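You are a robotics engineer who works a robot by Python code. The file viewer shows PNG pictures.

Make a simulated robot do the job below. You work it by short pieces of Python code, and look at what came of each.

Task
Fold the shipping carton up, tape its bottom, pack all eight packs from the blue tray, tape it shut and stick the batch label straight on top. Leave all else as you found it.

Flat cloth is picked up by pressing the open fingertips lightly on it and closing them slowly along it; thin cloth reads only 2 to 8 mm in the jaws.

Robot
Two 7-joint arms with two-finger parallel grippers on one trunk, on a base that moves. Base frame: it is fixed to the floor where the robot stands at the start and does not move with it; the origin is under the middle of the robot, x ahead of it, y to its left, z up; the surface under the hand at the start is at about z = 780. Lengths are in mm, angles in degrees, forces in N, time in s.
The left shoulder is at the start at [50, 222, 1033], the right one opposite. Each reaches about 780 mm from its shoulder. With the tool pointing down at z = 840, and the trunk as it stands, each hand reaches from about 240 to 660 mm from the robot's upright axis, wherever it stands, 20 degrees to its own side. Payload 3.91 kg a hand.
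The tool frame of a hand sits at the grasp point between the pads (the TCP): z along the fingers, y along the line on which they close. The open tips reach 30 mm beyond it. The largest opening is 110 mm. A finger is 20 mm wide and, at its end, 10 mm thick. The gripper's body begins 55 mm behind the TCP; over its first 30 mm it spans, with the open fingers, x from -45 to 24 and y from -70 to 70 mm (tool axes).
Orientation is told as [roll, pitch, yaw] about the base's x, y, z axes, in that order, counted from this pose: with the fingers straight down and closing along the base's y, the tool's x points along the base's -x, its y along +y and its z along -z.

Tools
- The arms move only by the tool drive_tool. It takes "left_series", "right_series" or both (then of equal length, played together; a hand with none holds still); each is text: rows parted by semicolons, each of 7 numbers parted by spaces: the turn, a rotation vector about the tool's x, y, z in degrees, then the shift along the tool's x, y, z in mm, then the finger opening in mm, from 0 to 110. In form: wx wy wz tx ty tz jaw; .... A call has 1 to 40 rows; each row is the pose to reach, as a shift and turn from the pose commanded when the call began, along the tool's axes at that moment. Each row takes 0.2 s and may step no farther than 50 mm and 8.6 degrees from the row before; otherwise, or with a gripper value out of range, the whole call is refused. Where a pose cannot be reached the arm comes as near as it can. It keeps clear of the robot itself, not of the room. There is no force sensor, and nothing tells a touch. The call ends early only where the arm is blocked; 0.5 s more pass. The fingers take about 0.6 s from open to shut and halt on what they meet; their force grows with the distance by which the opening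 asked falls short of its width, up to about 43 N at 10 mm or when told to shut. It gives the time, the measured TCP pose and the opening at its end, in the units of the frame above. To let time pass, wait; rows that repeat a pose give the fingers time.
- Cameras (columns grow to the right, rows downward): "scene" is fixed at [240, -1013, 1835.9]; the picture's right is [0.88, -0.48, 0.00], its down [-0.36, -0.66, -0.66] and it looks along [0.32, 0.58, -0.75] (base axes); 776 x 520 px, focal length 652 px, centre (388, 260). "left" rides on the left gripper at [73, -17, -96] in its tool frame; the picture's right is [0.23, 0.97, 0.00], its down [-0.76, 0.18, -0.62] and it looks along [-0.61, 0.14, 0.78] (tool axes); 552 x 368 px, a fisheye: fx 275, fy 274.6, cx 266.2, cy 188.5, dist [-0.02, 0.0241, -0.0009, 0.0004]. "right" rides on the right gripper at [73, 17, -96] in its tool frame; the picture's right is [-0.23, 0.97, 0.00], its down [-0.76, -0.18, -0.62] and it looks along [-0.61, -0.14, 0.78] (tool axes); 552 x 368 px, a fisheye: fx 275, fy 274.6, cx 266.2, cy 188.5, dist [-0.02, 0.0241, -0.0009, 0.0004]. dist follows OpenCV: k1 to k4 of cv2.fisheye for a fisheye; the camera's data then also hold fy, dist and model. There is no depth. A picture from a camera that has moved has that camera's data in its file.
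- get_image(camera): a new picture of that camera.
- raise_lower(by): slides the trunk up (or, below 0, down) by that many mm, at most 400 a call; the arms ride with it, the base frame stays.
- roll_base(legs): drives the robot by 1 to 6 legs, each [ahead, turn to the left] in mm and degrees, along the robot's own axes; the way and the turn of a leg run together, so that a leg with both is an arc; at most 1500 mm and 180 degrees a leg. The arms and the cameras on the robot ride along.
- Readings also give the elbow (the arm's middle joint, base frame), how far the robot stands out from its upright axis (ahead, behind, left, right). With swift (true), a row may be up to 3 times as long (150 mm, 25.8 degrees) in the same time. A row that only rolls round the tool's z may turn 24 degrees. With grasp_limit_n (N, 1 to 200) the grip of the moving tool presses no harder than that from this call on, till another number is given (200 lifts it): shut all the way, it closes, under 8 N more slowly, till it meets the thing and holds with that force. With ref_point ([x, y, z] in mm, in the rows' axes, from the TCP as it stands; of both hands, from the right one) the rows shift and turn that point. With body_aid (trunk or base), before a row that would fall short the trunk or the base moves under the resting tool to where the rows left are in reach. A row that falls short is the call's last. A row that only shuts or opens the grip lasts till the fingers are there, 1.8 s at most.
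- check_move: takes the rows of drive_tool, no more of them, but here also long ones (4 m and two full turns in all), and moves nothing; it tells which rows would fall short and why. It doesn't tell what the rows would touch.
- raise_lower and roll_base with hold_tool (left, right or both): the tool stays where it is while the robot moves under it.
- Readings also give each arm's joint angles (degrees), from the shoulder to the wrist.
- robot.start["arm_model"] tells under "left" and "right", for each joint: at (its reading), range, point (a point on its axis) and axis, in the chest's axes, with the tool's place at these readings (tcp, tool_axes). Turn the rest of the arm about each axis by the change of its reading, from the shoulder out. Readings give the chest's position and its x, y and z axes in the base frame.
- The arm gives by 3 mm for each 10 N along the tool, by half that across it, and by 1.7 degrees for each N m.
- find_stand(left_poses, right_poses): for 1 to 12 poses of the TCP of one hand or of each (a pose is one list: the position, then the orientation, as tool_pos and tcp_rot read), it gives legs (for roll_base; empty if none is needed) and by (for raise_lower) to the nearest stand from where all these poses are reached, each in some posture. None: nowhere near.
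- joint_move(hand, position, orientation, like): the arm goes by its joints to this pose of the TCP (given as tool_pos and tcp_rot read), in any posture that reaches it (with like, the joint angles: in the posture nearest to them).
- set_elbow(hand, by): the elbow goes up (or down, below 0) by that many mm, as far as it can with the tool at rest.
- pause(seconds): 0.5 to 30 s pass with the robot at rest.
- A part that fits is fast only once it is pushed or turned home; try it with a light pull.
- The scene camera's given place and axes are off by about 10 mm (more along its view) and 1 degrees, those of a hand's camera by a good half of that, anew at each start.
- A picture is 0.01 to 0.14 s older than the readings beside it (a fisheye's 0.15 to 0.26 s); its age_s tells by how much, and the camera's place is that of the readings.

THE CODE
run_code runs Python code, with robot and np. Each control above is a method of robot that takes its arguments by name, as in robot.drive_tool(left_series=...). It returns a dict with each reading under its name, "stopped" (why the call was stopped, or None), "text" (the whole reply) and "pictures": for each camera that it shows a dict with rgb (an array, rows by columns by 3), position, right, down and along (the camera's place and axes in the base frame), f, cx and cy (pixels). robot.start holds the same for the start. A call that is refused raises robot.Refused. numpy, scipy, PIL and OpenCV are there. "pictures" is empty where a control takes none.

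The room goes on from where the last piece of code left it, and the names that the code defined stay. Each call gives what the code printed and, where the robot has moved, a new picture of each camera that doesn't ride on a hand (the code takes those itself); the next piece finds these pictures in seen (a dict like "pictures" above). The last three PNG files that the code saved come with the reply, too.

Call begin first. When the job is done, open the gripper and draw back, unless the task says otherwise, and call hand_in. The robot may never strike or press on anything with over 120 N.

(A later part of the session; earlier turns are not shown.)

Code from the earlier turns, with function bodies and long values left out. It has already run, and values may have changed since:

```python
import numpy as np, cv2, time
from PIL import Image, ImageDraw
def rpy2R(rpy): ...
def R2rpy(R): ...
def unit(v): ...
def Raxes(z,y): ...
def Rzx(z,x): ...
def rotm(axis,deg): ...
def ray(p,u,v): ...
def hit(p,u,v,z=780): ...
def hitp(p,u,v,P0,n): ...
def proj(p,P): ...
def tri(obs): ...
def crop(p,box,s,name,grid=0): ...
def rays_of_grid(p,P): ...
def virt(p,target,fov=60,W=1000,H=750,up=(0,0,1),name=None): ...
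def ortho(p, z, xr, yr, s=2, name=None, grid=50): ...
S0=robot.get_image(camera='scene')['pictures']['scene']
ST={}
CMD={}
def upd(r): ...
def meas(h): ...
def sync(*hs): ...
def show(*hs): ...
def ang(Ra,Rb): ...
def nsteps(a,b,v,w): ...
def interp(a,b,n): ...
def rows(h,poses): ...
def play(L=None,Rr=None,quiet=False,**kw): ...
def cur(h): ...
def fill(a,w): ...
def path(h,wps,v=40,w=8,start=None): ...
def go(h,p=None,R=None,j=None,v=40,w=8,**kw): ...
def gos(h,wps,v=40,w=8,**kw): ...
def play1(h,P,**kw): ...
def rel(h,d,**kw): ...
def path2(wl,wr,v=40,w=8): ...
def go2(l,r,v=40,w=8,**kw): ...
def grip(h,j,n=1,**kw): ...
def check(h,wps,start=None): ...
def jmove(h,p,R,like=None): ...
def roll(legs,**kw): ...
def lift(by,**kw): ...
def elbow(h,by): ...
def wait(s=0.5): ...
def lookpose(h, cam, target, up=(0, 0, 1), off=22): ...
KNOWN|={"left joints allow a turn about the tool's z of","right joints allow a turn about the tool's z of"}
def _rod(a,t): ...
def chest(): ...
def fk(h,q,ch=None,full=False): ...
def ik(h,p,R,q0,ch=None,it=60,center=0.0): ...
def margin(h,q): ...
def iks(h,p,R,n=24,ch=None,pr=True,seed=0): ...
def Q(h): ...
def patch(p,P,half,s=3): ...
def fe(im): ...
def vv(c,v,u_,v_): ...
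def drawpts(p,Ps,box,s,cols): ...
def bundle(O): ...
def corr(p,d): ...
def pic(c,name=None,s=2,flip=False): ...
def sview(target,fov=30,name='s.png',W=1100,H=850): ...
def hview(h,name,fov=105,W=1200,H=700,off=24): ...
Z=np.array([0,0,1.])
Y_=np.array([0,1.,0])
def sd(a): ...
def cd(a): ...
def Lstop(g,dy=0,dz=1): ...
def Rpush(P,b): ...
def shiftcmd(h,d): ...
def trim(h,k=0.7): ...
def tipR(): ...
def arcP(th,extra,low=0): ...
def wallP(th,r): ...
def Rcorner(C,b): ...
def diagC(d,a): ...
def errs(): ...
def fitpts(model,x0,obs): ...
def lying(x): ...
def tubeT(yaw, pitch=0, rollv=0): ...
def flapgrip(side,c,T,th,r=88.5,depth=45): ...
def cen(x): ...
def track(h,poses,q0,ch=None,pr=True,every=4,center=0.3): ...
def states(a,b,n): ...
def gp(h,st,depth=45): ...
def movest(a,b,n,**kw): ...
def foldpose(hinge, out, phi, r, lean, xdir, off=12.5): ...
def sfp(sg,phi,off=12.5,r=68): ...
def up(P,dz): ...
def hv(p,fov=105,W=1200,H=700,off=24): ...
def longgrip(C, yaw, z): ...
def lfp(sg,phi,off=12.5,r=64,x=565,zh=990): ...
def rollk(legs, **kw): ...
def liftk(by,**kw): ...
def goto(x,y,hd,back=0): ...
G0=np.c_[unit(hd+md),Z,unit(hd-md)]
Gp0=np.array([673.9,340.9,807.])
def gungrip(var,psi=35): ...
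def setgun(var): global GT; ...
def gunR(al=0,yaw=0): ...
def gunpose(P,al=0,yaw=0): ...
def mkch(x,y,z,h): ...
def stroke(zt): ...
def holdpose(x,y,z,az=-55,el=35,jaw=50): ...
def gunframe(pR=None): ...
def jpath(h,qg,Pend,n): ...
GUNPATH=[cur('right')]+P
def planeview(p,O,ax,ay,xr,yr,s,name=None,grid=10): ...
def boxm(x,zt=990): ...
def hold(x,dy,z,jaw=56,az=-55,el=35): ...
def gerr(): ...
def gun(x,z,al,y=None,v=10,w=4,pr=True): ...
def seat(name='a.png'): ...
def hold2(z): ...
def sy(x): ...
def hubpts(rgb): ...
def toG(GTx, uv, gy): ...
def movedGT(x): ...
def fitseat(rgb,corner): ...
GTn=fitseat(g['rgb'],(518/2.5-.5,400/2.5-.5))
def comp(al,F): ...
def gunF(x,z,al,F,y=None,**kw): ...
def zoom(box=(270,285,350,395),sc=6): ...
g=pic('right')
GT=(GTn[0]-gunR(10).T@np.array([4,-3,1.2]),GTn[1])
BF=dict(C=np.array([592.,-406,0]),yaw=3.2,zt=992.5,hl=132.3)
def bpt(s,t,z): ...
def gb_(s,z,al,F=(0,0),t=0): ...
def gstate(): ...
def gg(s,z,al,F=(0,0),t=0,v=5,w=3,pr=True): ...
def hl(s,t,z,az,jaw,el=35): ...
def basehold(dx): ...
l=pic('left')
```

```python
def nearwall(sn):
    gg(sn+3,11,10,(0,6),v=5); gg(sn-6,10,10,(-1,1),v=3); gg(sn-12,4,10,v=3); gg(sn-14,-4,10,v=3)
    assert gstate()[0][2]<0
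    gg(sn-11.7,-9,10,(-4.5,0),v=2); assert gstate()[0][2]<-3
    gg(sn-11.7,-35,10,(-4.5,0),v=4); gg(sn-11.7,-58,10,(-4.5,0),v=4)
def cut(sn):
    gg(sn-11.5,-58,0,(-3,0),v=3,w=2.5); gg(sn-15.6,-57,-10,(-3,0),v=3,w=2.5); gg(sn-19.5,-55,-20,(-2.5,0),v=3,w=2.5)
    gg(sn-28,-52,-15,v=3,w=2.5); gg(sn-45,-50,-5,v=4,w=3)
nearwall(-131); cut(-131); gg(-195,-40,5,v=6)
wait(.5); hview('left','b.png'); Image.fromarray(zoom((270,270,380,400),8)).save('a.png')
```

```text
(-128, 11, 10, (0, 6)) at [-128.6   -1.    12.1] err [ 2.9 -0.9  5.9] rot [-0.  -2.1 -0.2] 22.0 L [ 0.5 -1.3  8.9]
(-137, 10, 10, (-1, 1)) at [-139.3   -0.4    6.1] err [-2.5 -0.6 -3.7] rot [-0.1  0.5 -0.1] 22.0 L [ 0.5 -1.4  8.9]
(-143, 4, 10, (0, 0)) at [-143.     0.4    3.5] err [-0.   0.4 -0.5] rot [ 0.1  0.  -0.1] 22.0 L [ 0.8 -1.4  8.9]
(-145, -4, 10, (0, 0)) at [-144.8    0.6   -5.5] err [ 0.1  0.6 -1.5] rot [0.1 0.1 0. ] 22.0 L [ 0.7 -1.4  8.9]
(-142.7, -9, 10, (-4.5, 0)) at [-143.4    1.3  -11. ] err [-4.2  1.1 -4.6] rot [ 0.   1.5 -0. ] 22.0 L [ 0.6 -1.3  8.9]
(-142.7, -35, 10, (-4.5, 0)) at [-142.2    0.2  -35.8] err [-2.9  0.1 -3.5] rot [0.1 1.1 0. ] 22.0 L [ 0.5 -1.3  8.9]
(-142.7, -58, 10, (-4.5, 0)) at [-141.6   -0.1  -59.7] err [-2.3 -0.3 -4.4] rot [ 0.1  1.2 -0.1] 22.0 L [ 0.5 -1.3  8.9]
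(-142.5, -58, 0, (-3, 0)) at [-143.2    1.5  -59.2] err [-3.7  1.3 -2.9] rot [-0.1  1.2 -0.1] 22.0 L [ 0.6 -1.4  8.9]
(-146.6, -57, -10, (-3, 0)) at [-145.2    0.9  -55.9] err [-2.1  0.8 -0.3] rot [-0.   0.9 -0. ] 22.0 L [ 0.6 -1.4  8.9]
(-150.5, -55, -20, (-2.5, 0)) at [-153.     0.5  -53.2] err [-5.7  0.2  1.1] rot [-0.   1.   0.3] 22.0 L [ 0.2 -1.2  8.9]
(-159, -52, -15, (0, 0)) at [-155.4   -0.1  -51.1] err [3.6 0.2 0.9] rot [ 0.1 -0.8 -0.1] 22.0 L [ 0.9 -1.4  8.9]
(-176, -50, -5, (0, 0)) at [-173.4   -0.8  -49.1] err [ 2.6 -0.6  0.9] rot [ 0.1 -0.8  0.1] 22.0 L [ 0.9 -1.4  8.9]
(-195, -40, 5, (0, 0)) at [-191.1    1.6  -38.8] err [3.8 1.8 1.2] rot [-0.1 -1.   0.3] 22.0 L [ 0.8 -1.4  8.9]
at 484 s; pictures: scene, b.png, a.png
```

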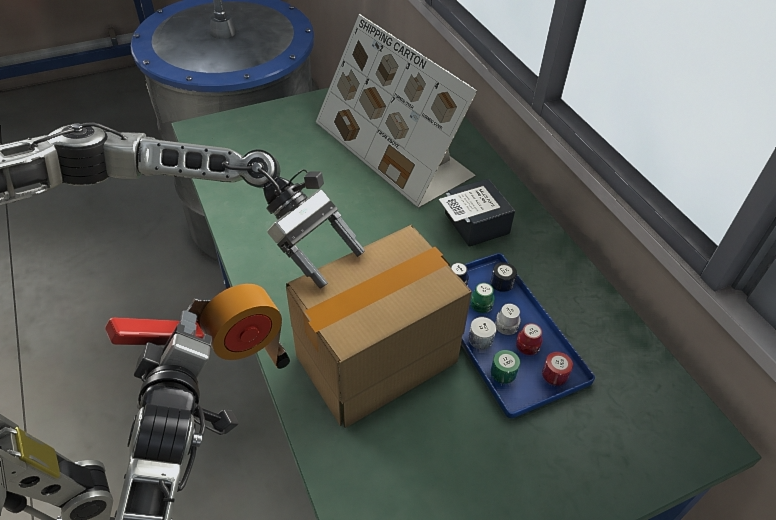

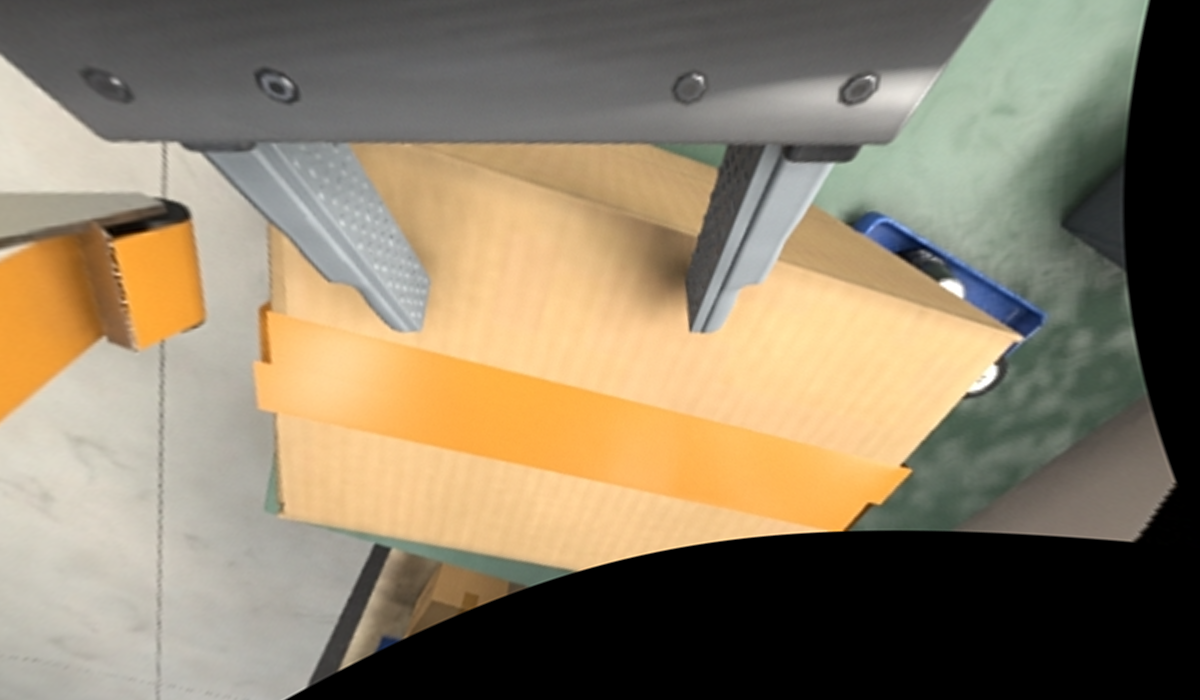

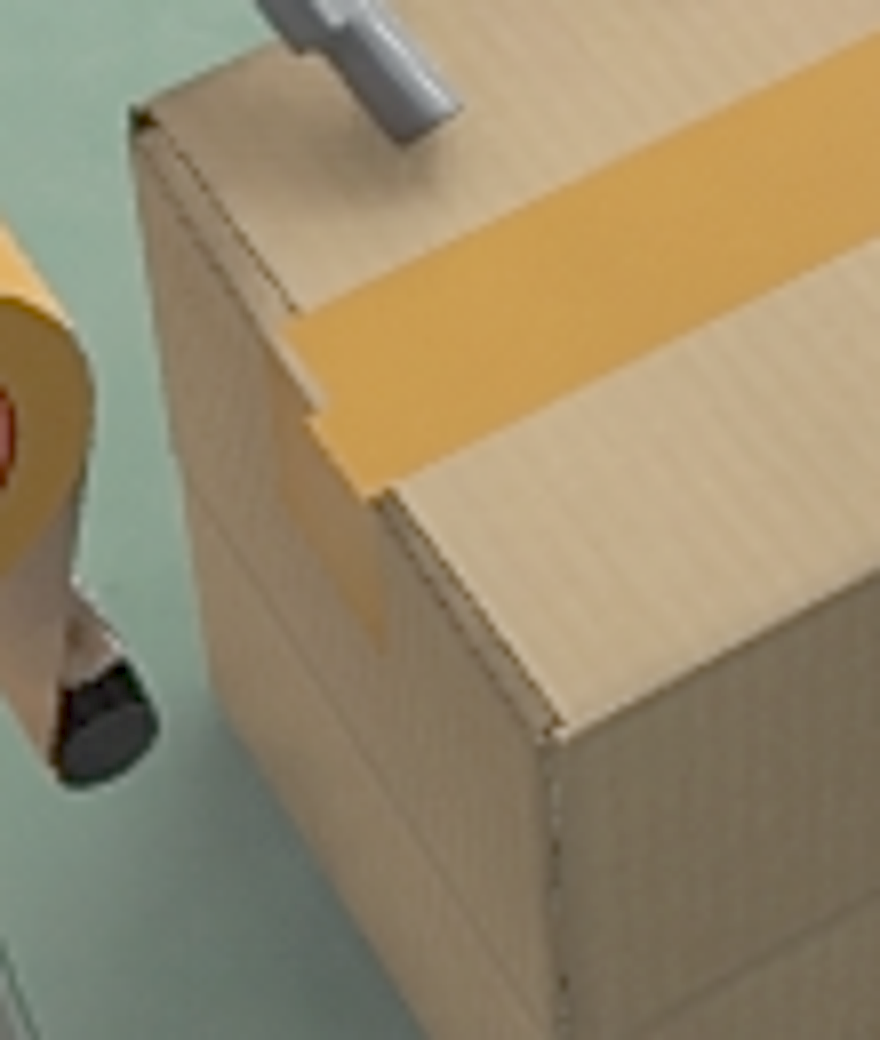

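```python
go('left',*hl(-35,68,10,-72,84),v=5,quiet=True); go('left',*holdpose(480,-200,1130,-60,35,84),v=30,quiet=True)
go('left',*holdpose(380,-150,1210,-55,35,84),v=30,quiet=True); trim('left')
gun(410,1040,0,-420,v=25); gun(470,1130,0,-430,v=30); trim('right'); show()
goto(105,56,0); show()
```

```text
(410, 1040, 0) [ 413.8 -418.  1040.8] [3.8 2.  0.8] [ 0. -1.  0.] 22.0 L [-1.  -0.8 -0.9]
(470, 1130, 0) [ 471.4 -427.2 1132.1] [1.4 2.8 2.1] [ 0.  -1.   0.1] 22.0 L [-0.9 -0.6 -1. ]
L p [ 368.5 -136.7 1234.7] rpy [ -0.2  55.  124.8] w 84.4 err [-0.9 -0.6 -1. ] [ 0.   0.1 -0.1] q [102  73 -79 111 -65  56 -15] elb [  63  160 1247]
R p [ 352.  -431.6 1290.5] rpy [-64.6 -36.8 141.6] w 22.0 err [-0.4  0.7 -0. ] [ 0.  -0.3  0. ] q [ 68  41 -30 111  96 -68 -57] elb [ 164 -754 1145]
[[  0.  64.]
 [446.   0.]
 [  0. -63.]]
None [103.5, 52.0, -0.5] [523.0, 293.0, 564.0, 482.0] []
L p [ 570.5  260.7 1233.7] rpy [  0.   54.9 125.7] w 84.4 err [-0.9 -0.6 -1. ] [ 0.   0.1 -0.1] q [106  73 -83 111 -64  55 -16] elb [ 265  552 1248]
R p [ 556.5  -34.5 1290.9] rpy [-64.7 -37.  142.3] w 22.0 err [-0.4  0.7 -0. ] [ 0.  -0.3  0. ] q [ 68  40 -30 111  96 -68 -57] elb [ 373 -360 1146]
at 500 s; pictures: scene
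```

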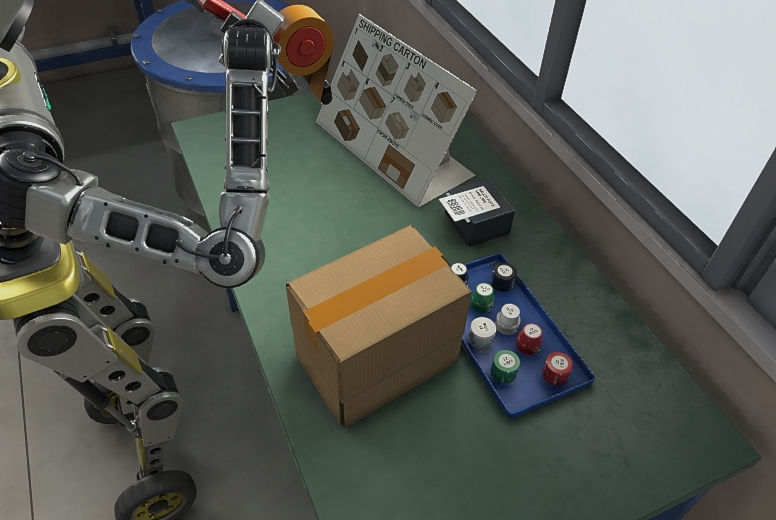

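```python
go('left',*holdpose(440,400,1230,-45,40,84),quiet=True)
dz=ST['chest position'][2]-1068.5
REV=[(x[0]+Z*dz+[-6,-4,0],x[1],0) for x in GUNPATH[::-1]]
go('right',*REV[0],quiet=True); play1('right',REV[1:])
def gunlie(dz=0): return Gp0+G0@GT[0]+Z*dz, G0@GT[1], 0
GT=GTn
p,R,_=gunlie(); print(p,R2rpy(R),'lowest finger corner',min((p+R@[a,0,30])[2] for a in(-10,10)))
go('right',p+[-30,-50,200+dz],R,quiet=True); liftk(-dz)
go('right',*gunlie(40),v=25); trim('right'); 
go('right',*gunlie(10),v=10); print(gunframe()[0]-Gp0)
```

```text
R p [ 583.9   -2.2 1223.4] rpy [  0.5  34.6 -85.8] w 22.0 err [-0.1  1.8  0.4] [-0.4 -0.4  0.2] q [ 89  26 -56  82 106 -95 146] elb [ 424 -294 1225]
[651.9 145.7 814.1] [ -0.1  29.9 -86.1] lowest finger corner 783.0854888041316
None [105.3, 51.7, 1074.4] [-315.0, 167.0] []
R p [655.  144.9 857. ] rpy [  0.4  29.7 -85.6] w 22.0 err [ 3.1 -0.8  2.9] [-0.2 -0.4  0.2] q [ 76  -3 -70  46  88 -75 128] elb [ 443 -141 1007]
R p [651.7 144.8 823.6] rpy [  0.2  29.8 -85.7] w 22.0 err [-0.2 -0.9 -0.5] [-0.1 -0.3  0.2] q [ 73  -4 -70  44  87 -72 126] elb [ 440 -136  991]
[-1.  -0.9  9.2]
at 517 s; pictures: scene
```

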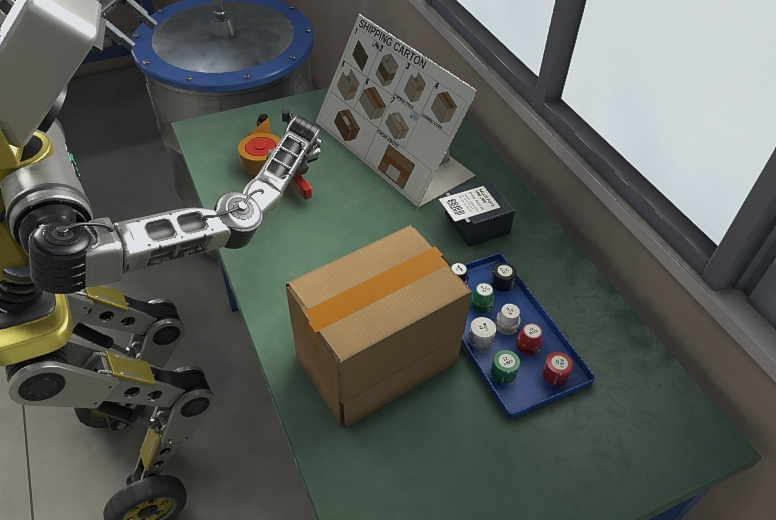

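```python
go('right',*gunlie(3),v=3); go('right',*gunlie(0.5),v=2)
p,R,_=cur('right'); go('right',p,R,30); go('right',p,R,50)
go('right',p-R[:,2]*60,R,v=15); go('right',p+[-40,-60,200],R,v=30)
liftk(130)
s=pic('scene'); Image.fromarray(np.hstack([S0['rgb'][100:220,220:340],s['rgb'][100:220,220:340]])).resize((1440,720),Image.BICUBIC).save('a.png')
```

```text
R p [652.3 145.8 817. ] rpy [  0.2  29.8 -85.6] w 22.0 err [ 0.4  0.1 -0.1] [-0.1 -0.3  0.3] q [ 72  -4 -70  43  86 -72 125] elb [ 437 -131  988]
R p [650.9 144.4 814.3] rpy [  0.1  30.2 -85.8] w 22.0 err [-1.  -1.3 -0.3] [ 0.3 -0.1  0.2] q [ 72  -4 -70  43  87 -72 125] elb [ 437 -134  986]
R p [650.9 144.4 814.4] rpy [  0.2  30.  -86.3] w 29.8 err [-1.  -1.3 -0.2] [ 0.1 -0.3 -0.4] q [ 72  -4 -70  43  86 -71 126] elb [ 437 -132  986]
R p [650.9 144.3 814.2] rpy [  0.2  30.  -86.3] w 49.7 err [-1.  -1.4 -0.4] [ 0.1 -0.3 -0.4] q [ 72  -4 -70  43  86 -71 126] elb [ 437 -132  986]
R p [654.4 115.3 864. ] rpy [  0.2  30.  -86.3] w 49.7 err [ 0.3 -0.6 -2.6] [ 0.1 -0.3 -0.4] q [ 76   3 -70  52  89 -76 130] elb [ 443 -169 1007]
R p [ 612.3   85.6 1013. ] rpy [  0.2  30.  -86.3] w 49.7 err [ 0.4 -0.1 -1.6] [ 0.1 -0.3 -0.4] q [ 86  12 -63  71  95 -89 145] elb [ 449 -214 1068]
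None [105.4, 52.0, 1202.6] [-445.0, 37.0] []
at 526 s; pictures: scene, a.png
```

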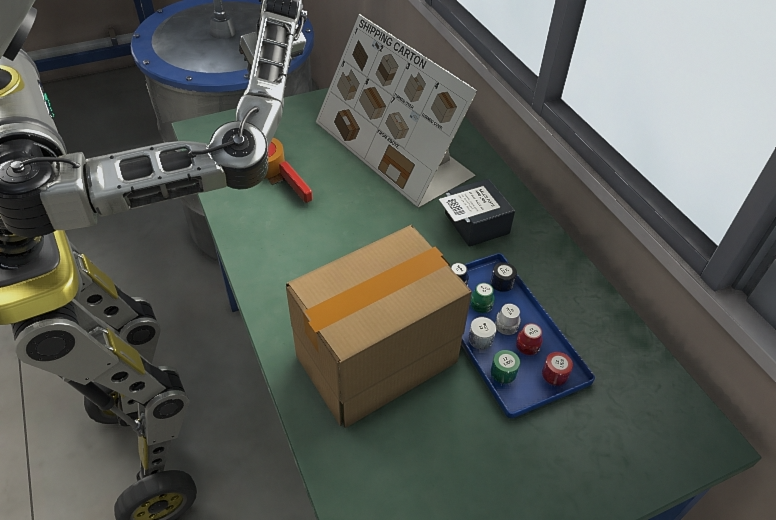

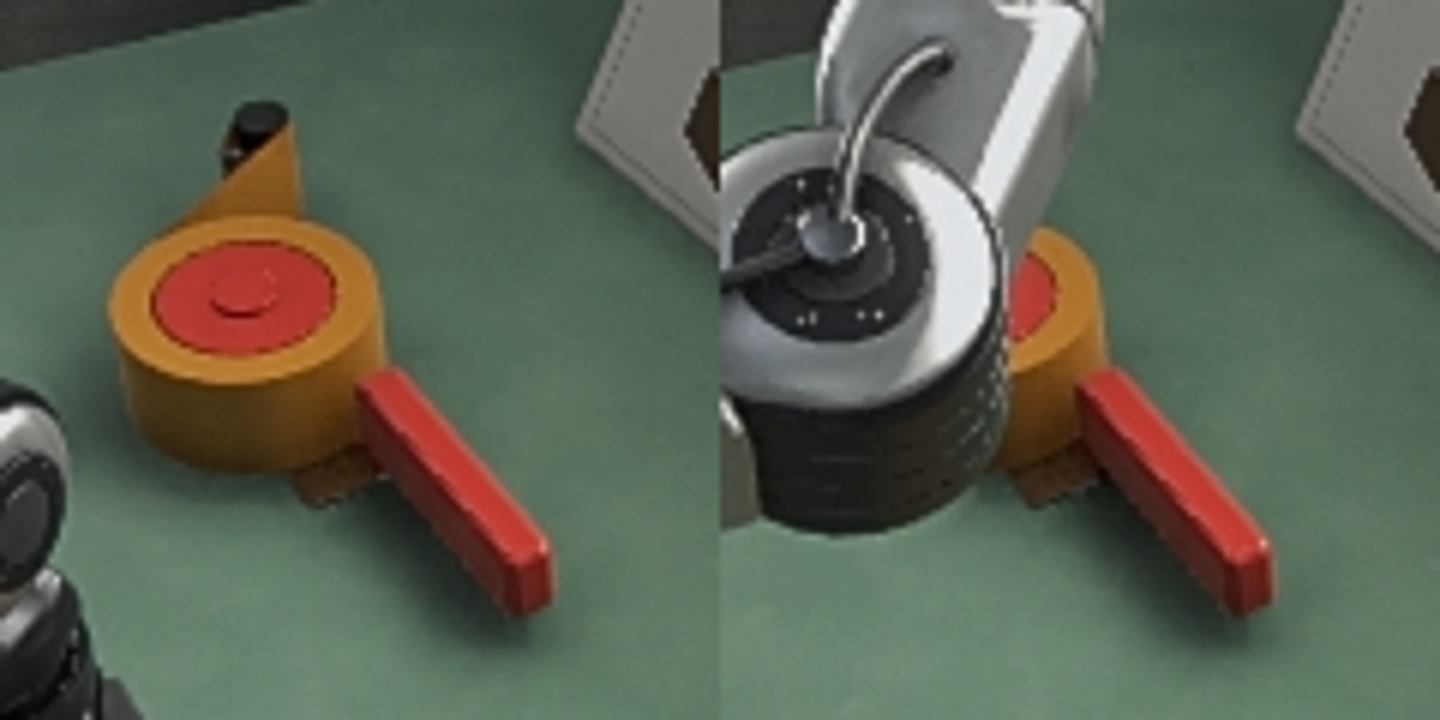

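```python
go2(((480,330,1180),rpy2R((-40,-10,0)),80),((490,-150,1180),rpy2R((30,-10,0)),80),quiet=True); show()
goto(70,-435,3.3,back=50)
def flipp(h,C,phi,t=123,yaw=3.3,jaw=84):
    sg=1 if h=='left' else -1; Ry=rotm(Z,yaw); R=Ry@rotm(Y_,phi)@Rzx(-sg*Y_,-Z)
    return np.array(C,float)+Ry@[0,sg*t,0],R,jaw
K=[(593,-404.5,900,0),(570,-406,1010,0),(570,-406,1010,180),(570,-406,875,180)]
SS=[np.array(K[0],float)]+states(K[0],K[1],4)+states(K[1],K[2],18)+states(K[2],K[3],4)
for zc in(1100,1200):
  ch=mkch(*ST['robot x, y, heading'][:2],zc,3.3); print('trunk',zc)
  for h in('left','right'):
    for q in iks(h,*flipp(h,K[0][:3],0)[:2],ch=ch,pr=False):
        out,w,m=track(h,[flipp(h,x[:3],x[3]) for x in SS],q,ch,pr=False)
        print(h,q.astype(int),out[-1].astype(int),'err %.0f m %.0f'%(w,m),'elb',fk(h,q,ch,True)[2][3].astype(int),fk(h,out[-1],ch,True)[2][3].astype(int))
```

```text
L p [ 479.7  326.6 1178.7] rpy [-40.1  -9.6  -0.5] w 80.7 err [-0.3 -3.4 -1.3] [-0.1  0.4 -0.5] q [ 104   83  -82  110  -50   82 -151] elb [ 210  568 1217]
R p [ 488.4 -151.1 1183. ] rpy [ 29.6 -10.2   0.2] w 79.6 err [-1.6 -1.1  3. ] [-0.4 -0.2  0.1] q [ 77  62 -44 116 110 -94  55] elb [ 304 -428 1182]
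[[-50.   0.]
 [  0. -88.]
 [488.   0.]
 [  0.  91.]]
None [90.4, -448.3, 4.2] [421.0, 293.0, 576.0, 551.0] []
trunk 1100
left [ 60  45 -80  68  -7  67  70] [  93   43 -146   99   70   54  171] err 160 m 1 elb [312 -15 993] [ 339  -14 1096]
left [ 41  37 -41  68 -38  74  87] [  93   43 -146   99   70   54  171] err 160 m 1 elb [291 -45 925] [ 339  -14 1096]
left [ 32  22 -12  68 115 -87 -81] [ 27  24 -13  71 117 -85  95] err 0 m 27 elb [ 287 -105  877] [263 -97 866]
left [  81   42 -117   68 -159  -69 -125] [  83   42 -128   71 -150  -69   45] err 0 m 9 elb [ 342  -21 1055] [ 344  -22 1063]
right [ 61  42 -81  70  -6  63  70] [  94   39 -146   99   73   53  171] err 146 m 1 elb [ 368 -843  991] [ 400 -834 1100]
right [ 40  33 -40  70 -41  71  89] [  94   39 -146   99   73   53  171] err 146 m 1 elb [ 338 -811  916] [ 400 -834 1100]
right [ 32  19 -13  70 113 -84 -80] [ 27  21 -15  73 115 -82  96] err 0 m 30 elb [ 325 -752  872] [ 303 -764  861]
right [  79   40 -114   70 -159  -64 -125] [  84   39 -128   73 -148  -66   43] err 0 m 10 elb [ 394 -835 1050] [ 399 -830 1063]
trunk 1200
left [ 52  33 -79  46  -8  77  60] [  79   36 -146   83   67   61  171] err 144 m 1 elb [ 326  -64 1045] [ 356  -43 1137]
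left [ 42  29 -52  46 -32  81  69] [  79   36 -146   83   67   61  171] err 144 m 1 elb [ 309  -79 1012] [ 356  -43 1137]
left [  34   17  -13   46  111  -92 -101] [ 29  18 -15  48 114 -91  75] err 0 m 22 elb [ 298 -128  974] [ 278 -123  963]
left [  65   31 -114   46 -158  -79 -131] [  67   30 -127   48 -148  -80   40] err 0 m 10 elb [ 355  -68 1085] [ 358  -71 1087]
left [ 74  -2 142  46 120 114  36] [ 82  -8 146  78 111 114 171] err 146 m 1 elb [ 410 -209 1105] [ 419 -240 1142]
right [ 52  31 -80  48  -8  73  60] [  79   32 -146   83   70   60  171] err 132 m 1 elb [ 372 -794 1043] [ 410 -804 1138]
right [ 41  27 -49  48 -35  77  71] [  79   32 -146   83   70   60  171] err 132 m 1 elb [ 348 -778 1003] [ 410 -804 1138]
right [  33   14  -14   48  110  -89 -100] [ 28  16 -16  51 113 -87  77] err 0 m 26 elb [ 330 -729  968] [ 311 -736  957]
right [  69   28 -124   48 -149  -76 -135] [  68   28 -127   51 -146  -76   38] err 0 m 12 elb [ 409 -779 1096] [ 404 -782 1088]
right [ 74  -8 138  48 125 113  36] [ 81 -12 146  78 115 113 171] err 151 m 1 elb [ 432 -622 1106] [ 436 -597 1140]
at 541 s; pictures: scene
```

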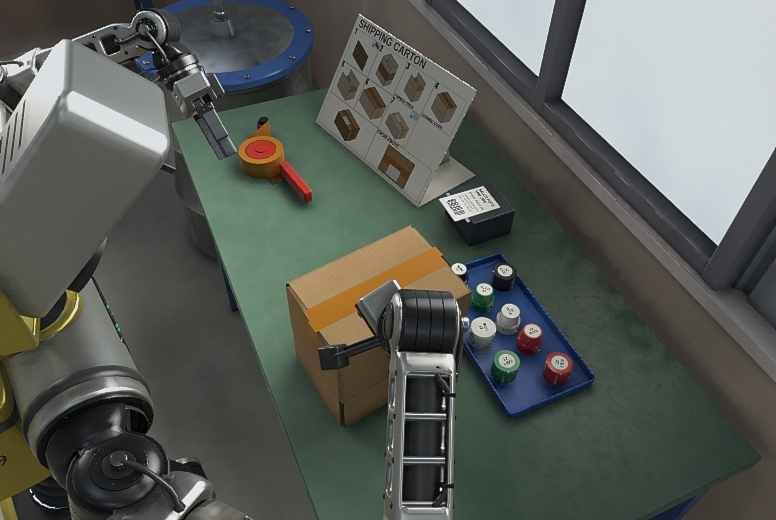

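```python
liftk(-50)
C0=np.array([593,-404.5,900.])
go2(((470,-120,1130),),((490,-740,1130),),quiet=True)
for h in('left','right'):
    p,R,_=flipp(h,C0+[-30,0,170],0,200)
    jmove(h,p,R,like=[70,45,-70,80,-15,70,70])
go2(flipp('left',C0+[0,0,60],0,170),flipp('right',C0+[0,0,60],0,170),v=25); trim('left'); trim('right')
wait(.5); vl=hview('left','a.png'); vr=hview('right','b.png')
```

```text
None [87.7, -443.7, 1156.6] [-396.0, 87.0] []
code95:7: UserWarning: Gimbal lock detected. Setting third angle to zero since it is not possible to uniquely determine all angles.
  jmove(h,p,R,like=[70,45,-70,80,-15,70,70])
L p [ 553.3 -206.  1071.2] rpy [-101.5  -89.6   14.7] w 80.7 err [0. 0. 0.] [0. 0. 0.] q [ 71  61 -79  81  -6  71  83] elb [ 259   42 1105]
R p [ 574.3 -604.2 1070.5] rpy [ 75.1 -89.9  18. ] w 79.6 err [0. 0. 0.] [0. 0. 0.] q [ 70  62 -77  85  -6  67  84] elb [ 320 -906 1100]
L p [ 582.7 -232.3  960.4] rpy [  40.5  -89.6 -127.3] w 84.5 err [-0.5  2.5  0.4] [ 0.3 -0.2 -0.1] q [ 62  47 -80  64  -8  74  72] elb [ 301    0 1055]
R p [ 603.6 -574.9  960. ] rpy [157.3 -89.9 -64.1] w 83.6 err [ 0.8 -0.7  0. ] [ 0.1  0.  -0.1] q [ 61  48 -79  67  -8  71  72] elb [ 356 -858 1048]
at 555 s; pictures: scene, a.png, b.png
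```

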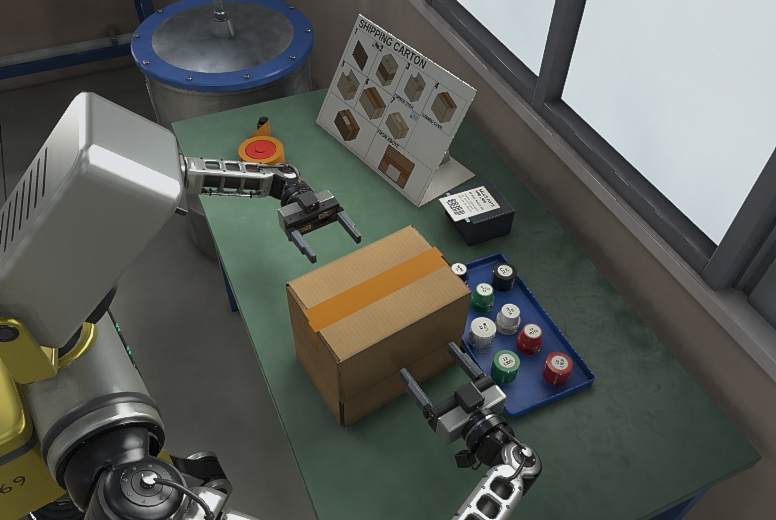

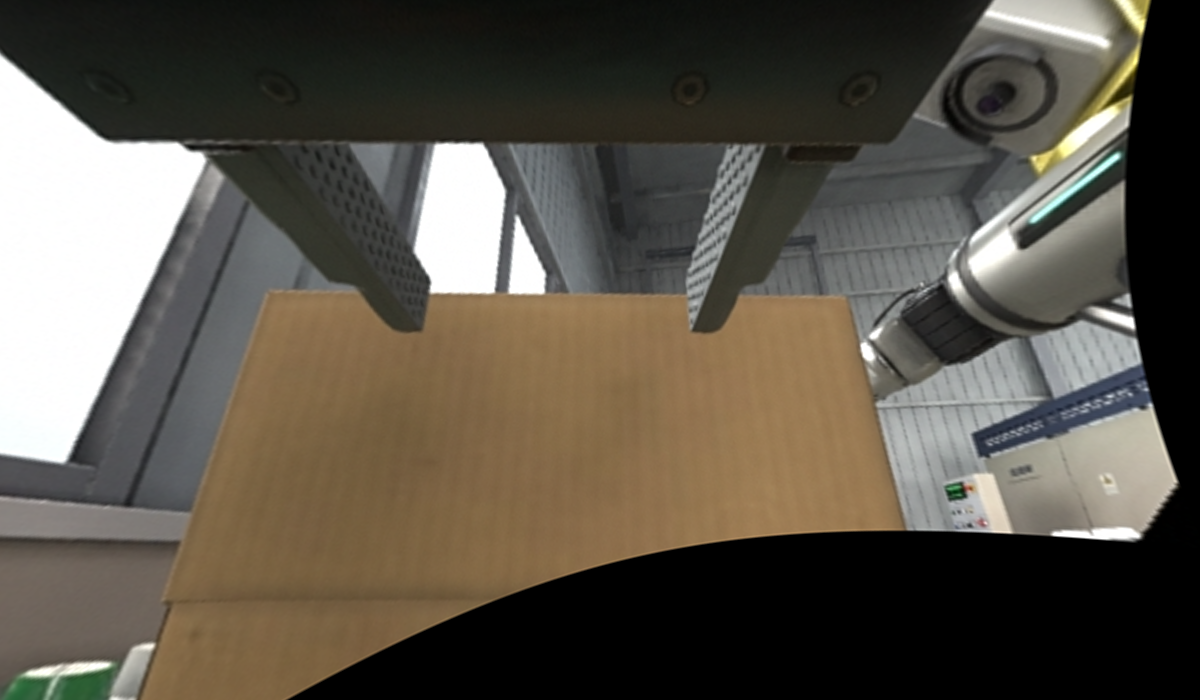

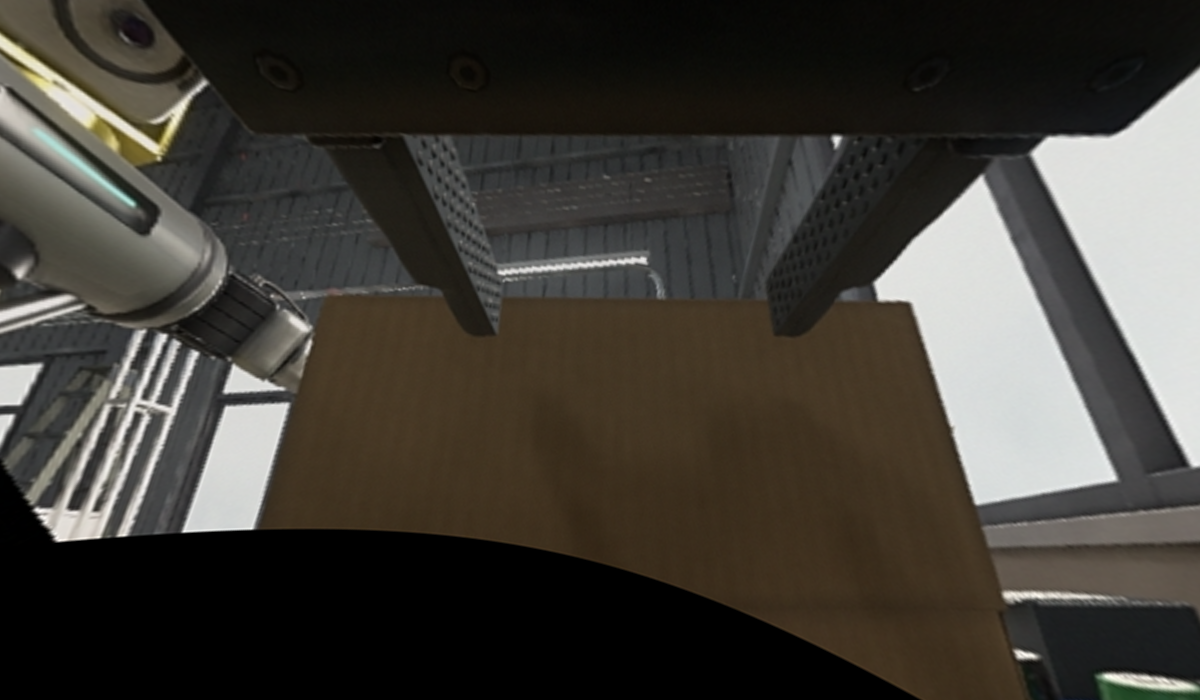

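```python
Pc=[hit(vl,267,290,991),hit(vl,849,297,991),hit(vr,328,295,991),hit(vr,910,302,991)]; print(Pc,np.mean(Pc,0))
print(np.degrees(np.arctan2(*(Pc[0]-Pc[1])[1::-1])),np.degrees(np.arctan2(*(Pc[3]-Pc[2])[1::-1])))
C0=np.r_[np.mean(Pc,0)[:2],902]
def flipgo(C,phi,t,yaw=3.3,**kw): return go2(flipp('left',C,phi,t,yaw),flipp('right',C,phi,t,yaw),**kw)
def sep(): return (meas('left')[0]-meas('right')[0])@(rotm(Z,3.3)@Y_)
flipgo(C0,0,135,v=15); trim('left'); trim('right')
for t in(126,123,121,119,117):
    flipgo(C0,0,t,v=3,quiet=True); print(t,'half sep %.1f'%(sep()/2),*errs())
    if sep()/2-t>4.5: break
```

```text
[array([ 718.8, -297.4,  991. ]), array([ 461. , -318.9,  991. ]), array([ 472.3, -509.4,  991. ]), array([ 722.9, -488.7,  991. ])] [ 593.7 -403.6  991. ]
4.756915285864668 4.7208250272498855
L p [ 586.2 -269.3  901.3] rpy [146.4 -89.6 126.9] w 84.5 err [ 0.2 -0.5 -0.7] [-0.3 -0.2  0. ] q [ 57  39 -80  56  -8  74  65] elb [ 315  -37 1019]
R p [ 599.8 -538.4  902. ] rpy [-71.6 -89.9 165.2] w 83.6 err [-1.7 -0.   0. ] [-0.  -0.1  0.3] q [ 56  40 -79  60  -9  70  66] elb [ 366 -823 1017]
126 half sep 125.8 [ 0.2 -0.8 -0.6] [-0.1 -0.3 -0.1] [ 0.4 -0.4 -0.5] [-0. -0.  0.]
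123 half sep 124.4 [-0.1  1.3 -0.8] [-0.  -0.3  0.2] [ 0.2 -1.4 -1.1] [ 0. -0. -0.]
121 half sep 124.3 [ 0.3  3.3 -1.4] [-0.  -0.3  0.5] [ 0.1 -3.3 -1.1] [-0.1  0.   0.1]
119 half sep 124.2 [ 0.1  5.3 -1.4] [ 0.  -0.3  0.4] [ 0.1 -5.2 -1.2] [0.1 0.  0.5]
at 559 s; pictures: scene
```

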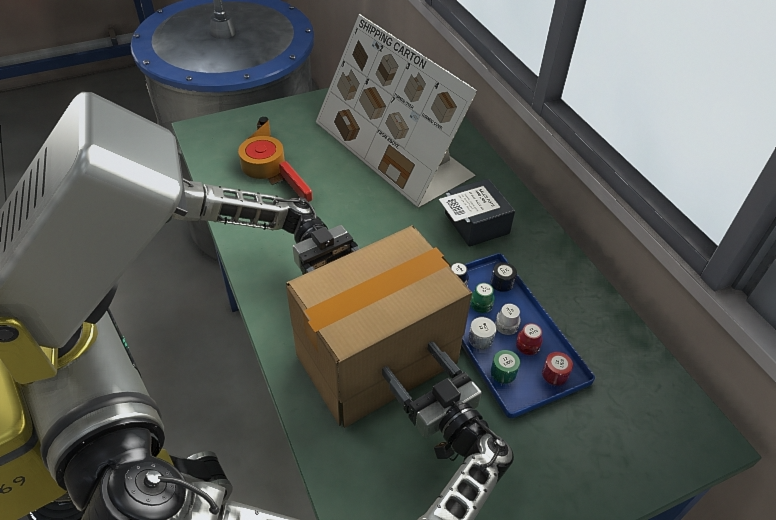

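```python
flipgo(C0,0,118,v=3,quiet=True); wait(.5); a=pic('right')
flipgo(C0+[-3,0,25],0,118,v=6); wait(1); b=pic('right'); print(sep()/2)
Image.fromarray(np.vstack([a['rgb'][:230],b['rgb'][:230]])).resize((1104,920),Image.BICUBIC).save('a.png')
```

```text
L p [ 585.3 -280.4  924.4] rpy [  26.2  -89.5 -112.4] w 84.6 err [ 1.3  5.4 -2.6] [ 0.5 -0.2  0.5] q [ 59  42 -81  63  -8  69  67] elb [ 314  -23 1036]
R p [ 596.9 -525.8  923.7] rpy [ 23.8 -89.8  69.7] w 84.0 err [-0.6 -4.4 -3.3] [-0.2  0.1  0.2] q [ 57  42 -79  66  -9  66  68] elb [ 366 -831 1030]
122.77761696272808
at 563 s; pictures: scene, a.png
```

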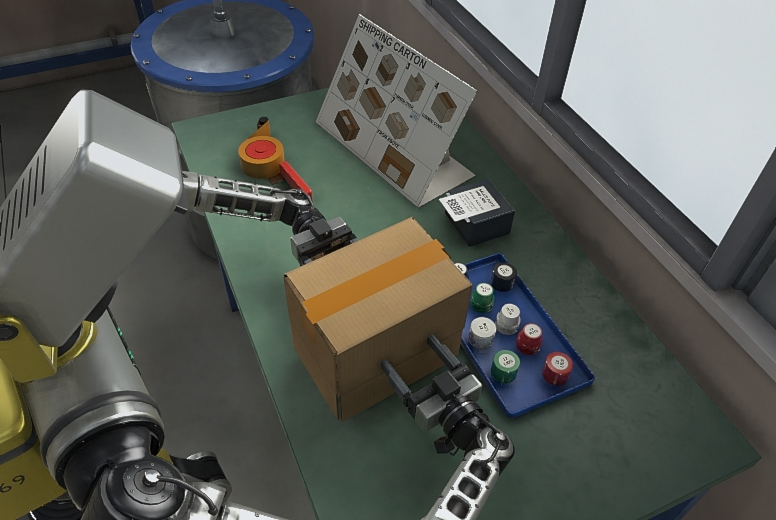

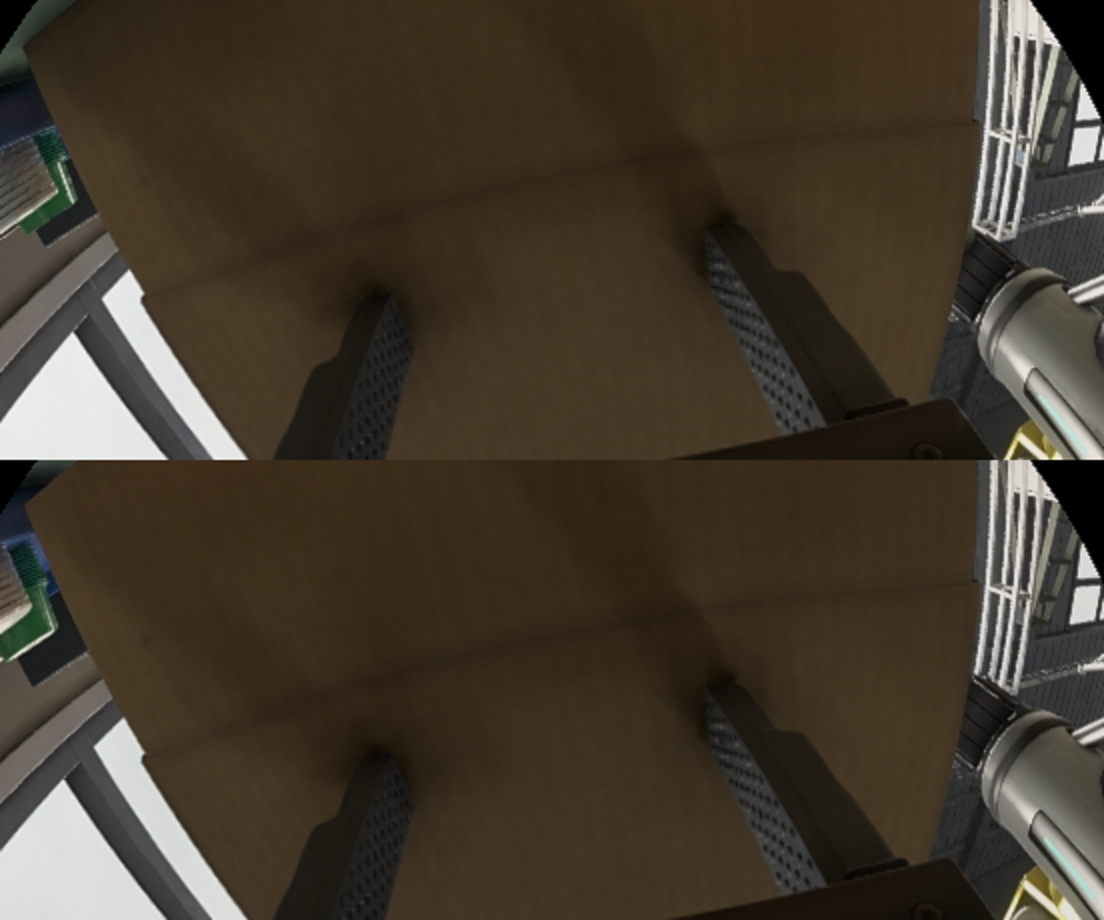

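```python
C1=np.array([565,-405,1005.])
flipgo(C1,0,118,v=15,quiet=True)
ph=np.arange(-5,-91,-5); play([flipp('left',C1,a,118) for a in ph],[flipp('right',C1,a,118) for a in ph]); print(sep()/2)
pic('scene','a.png',1.3)
ph=np.arange(-95,-181,-5); play([flipp('left',C1,a,118) for a in ph],[flipp('right',C1,a,118) for a in ph]); print(sep()/2)
wait(.5); c=pic('right'); Image.fromarray(np.vstack([a['rgb'][:230],c['rgb'][:230]])).resize((1104,920),Image.BICUBIC).save('b.png')
```

```text
L p [ 558.  -281.7 1003.5] rpy [  90.3    0.  -176.2] w 84.5 err [-0.2  5.5 -1.5] [-0.3 -0.   0.5] q [ 52  49 -60  83 -21  62  -4] elb [ 275    4 1032]
R p [ 573.  -529.5 1002.7] rpy [ -89.6   -0.1 -176.9] w 84.0 err [ 1.2 -6.7 -2.3] [-0.4  0.1 -0.2] q [ 49  49 -57  85 -24  60  -2] elb [ 334 -861 1020]
124.12628128067486
L p [ 557.9 -280.9 1003.8] rpy [ 20.3  89.6 113.4] w 84.5 err [-0.3  6.3 -1.2] [ 0.4  0.2 -0.2] q [ 41  42 -40  82 -38  69 -84] elb [269 -21 990]
R p [ 573.9 -528.3 1004.2] rpy [ -40.5   89.8 -127.3] w 83.6 err [ 2.1 -5.5 -0.8] [-0.2  0.1 -0.1] q [ 39  42 -38  85 -40  66 -82] elb [ 322 -838  982]
123.95539493083182
at 573 s; pictures: scene, a.png, b.png
```

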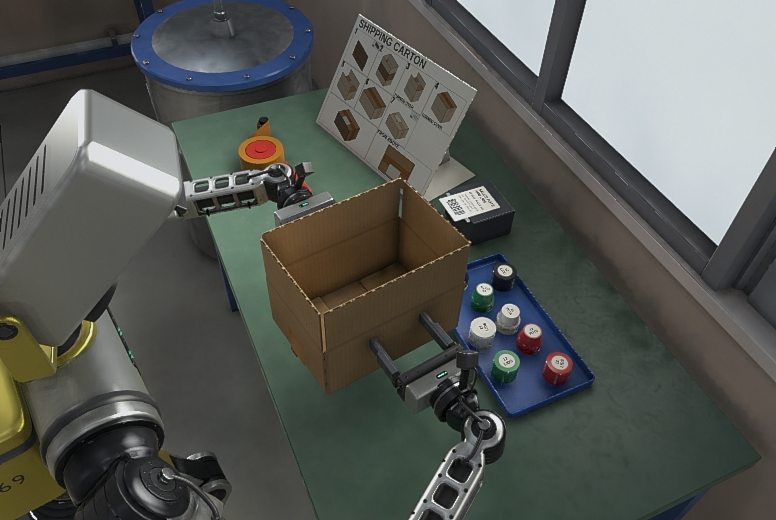

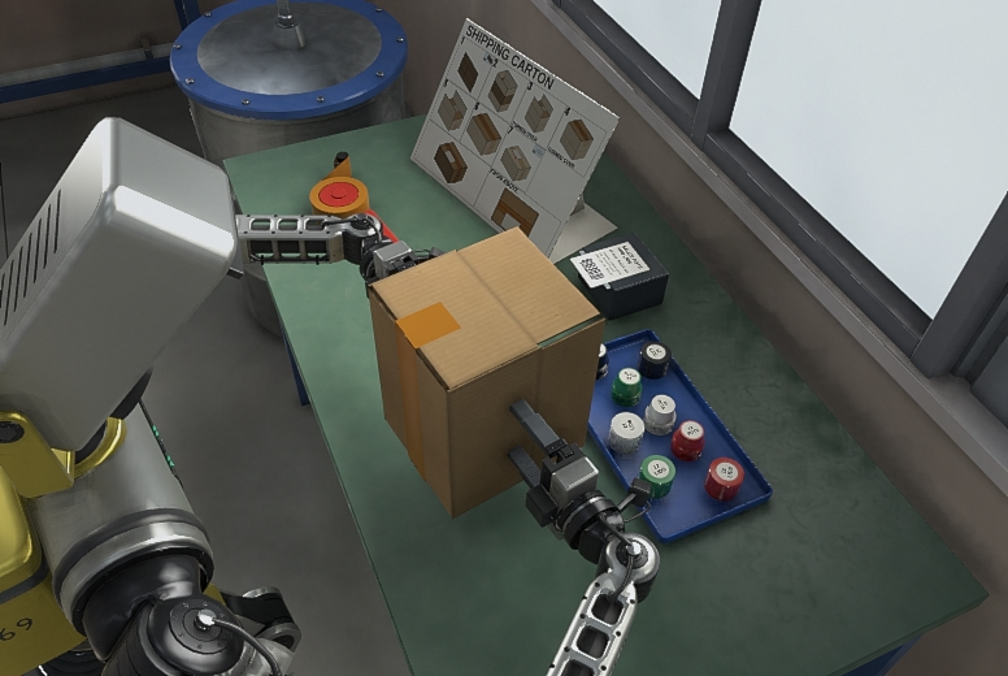

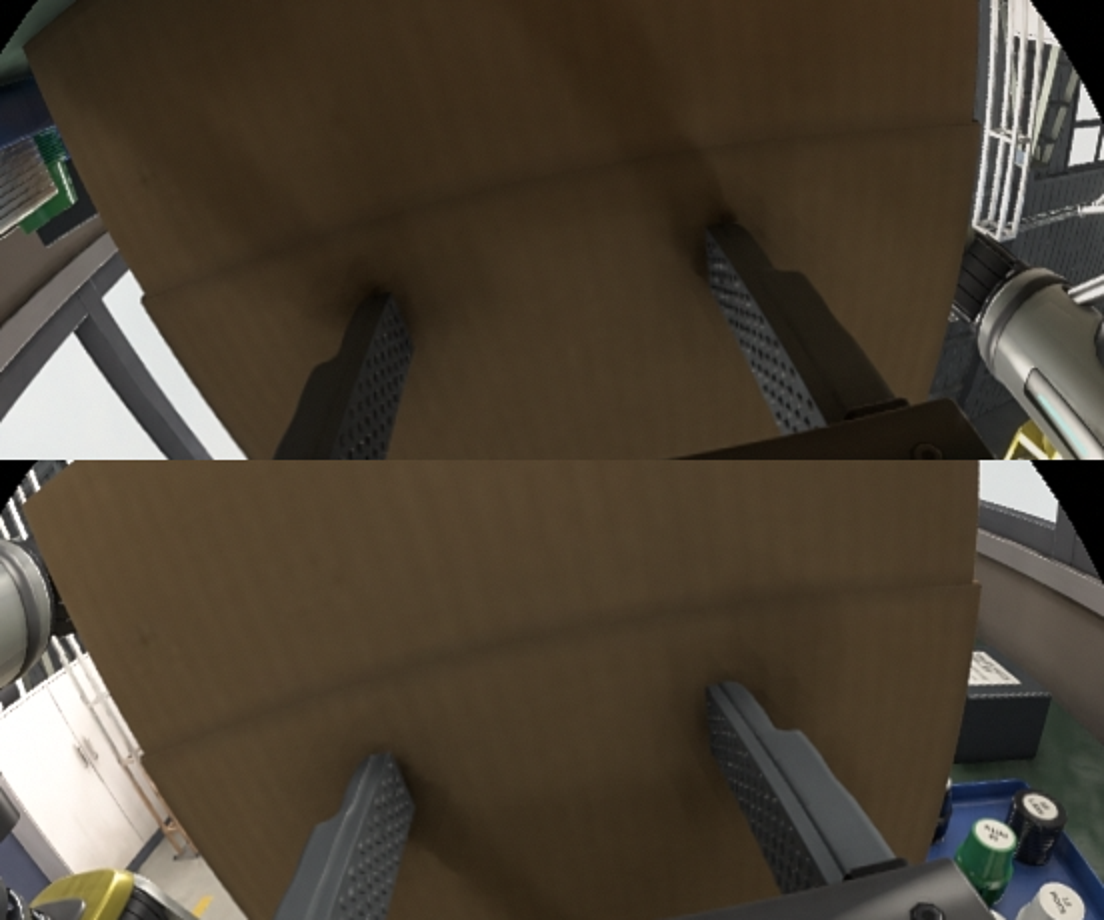

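```python
goto(85,-225,0)
Cn=(CMD['left'][0]+CMD['right'][0])/2; d=CMD['left'][0]-CMD['right'][0]; yw=np.degrees(np.arctan2(-d[0],d[1])); print(Cn,yw,np.linalg.norm(d)/2)
C2=np.array([590,-205,900.])
flipgo(C2+Z*30,-180,118,0,v=15); 
for z in(890,880,875,872):
    flipgo(np.r_[C2[:2],z],-180,118,0,v=6,quiet=True); print(z,*errs())
```

```text
[[  0.  87.]
 [223.   0.]
 [  0. -91.]]
None [76.7, -221.9, 0.5] [539.0, 293.0, 485.0, 483.0] []
[ 555.2 -215.7 1005.6] -0.6003173742732673 117.29703211880502
L p [589.3 -79.3 928.9] rpy [ 69.3  89.8 159.2] w 84.5 err [-0.7  7.7 -1.1] [ 0.1  0.2 -0.1] q [ 42  33 -41  60 -40  79 -96] elb [308 152 977]
R p [ 592.1 -326.8  929.5] rpy [ -39.3   89.6 -129.4] w 83.7 err [ 2.1 -3.8 -0.5] [-0.3  0.3 -0.1] q [ 41  31 -41  64 -43  73 -94] elb [ 314 -580  966]
890 [-0.2  7.1 -2.7] [0.2 0.  0.1] [ 3.2 -5.2 -1.3] [-0.1  0.1  0.1]
880 [-0.4  5.9 -1.1] [0.2 0.  0.1] [ 3.3 -3.6  0. ] [-0.1  0.1 -0.1]
875 [-0.7  6.6 -0.9] [ 0.1 -0.   0. ] [-0.2 -4.8 -2. ] [-0.1  0.1  0.1]
872 [-0.5  6.8  1.6] [-0.1 -0.2  0.1] [ 2.  -5.   1.1] [-0.  -0.2 -0. ]
at 620 s; pictures: scene
```

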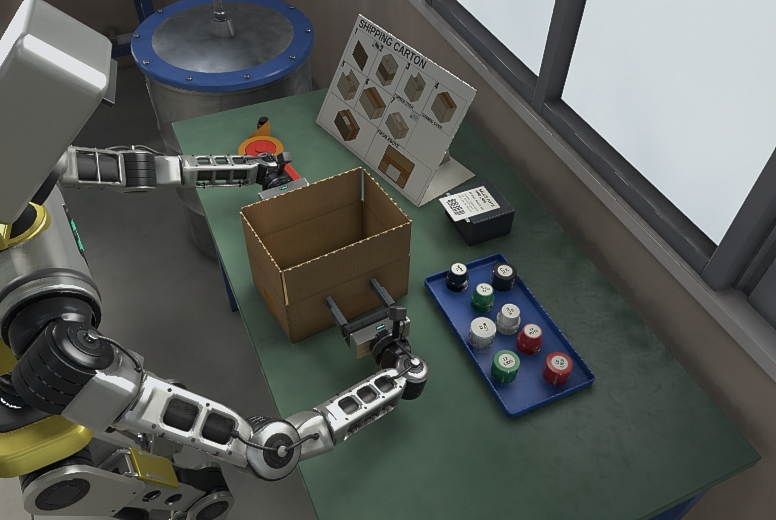

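```python
Cd=np.r_[C2[:2],872.5]
flipgo(Cd,-180,125,0,v=3,quiet=True); flipgo(Cd+Z*5,-180,134,0,v=5,quiet=True); flipgo(Cd+[-40,0,170],-180,150,0,v=25); trim('left'); trim('right')
s=pic('scene'); crop(s,(410,230,610,430),5.5,'a.png',20)
```

```text
L p [ 549.2  -54.3 1040.8] rpy [ 21.4  89.8 111.5] w 84.5 err [-0.8  0.7 -1.7] [0.2 0.1 0.1] q [ 41  48 -37  85 -35  71 -81] elb [ 271  216 1008]
R p [ 551.1 -352.7 1042.1] rpy [-165.8   89.9  104.2] w 83.7 err [ 1.1  2.3 -0.4] [0.1 0.  0. ] q [ 40  44 -35  89 -39  66 -77] elb [ 286 -645  996]
at 624 s; pictures: scene, a.png
```

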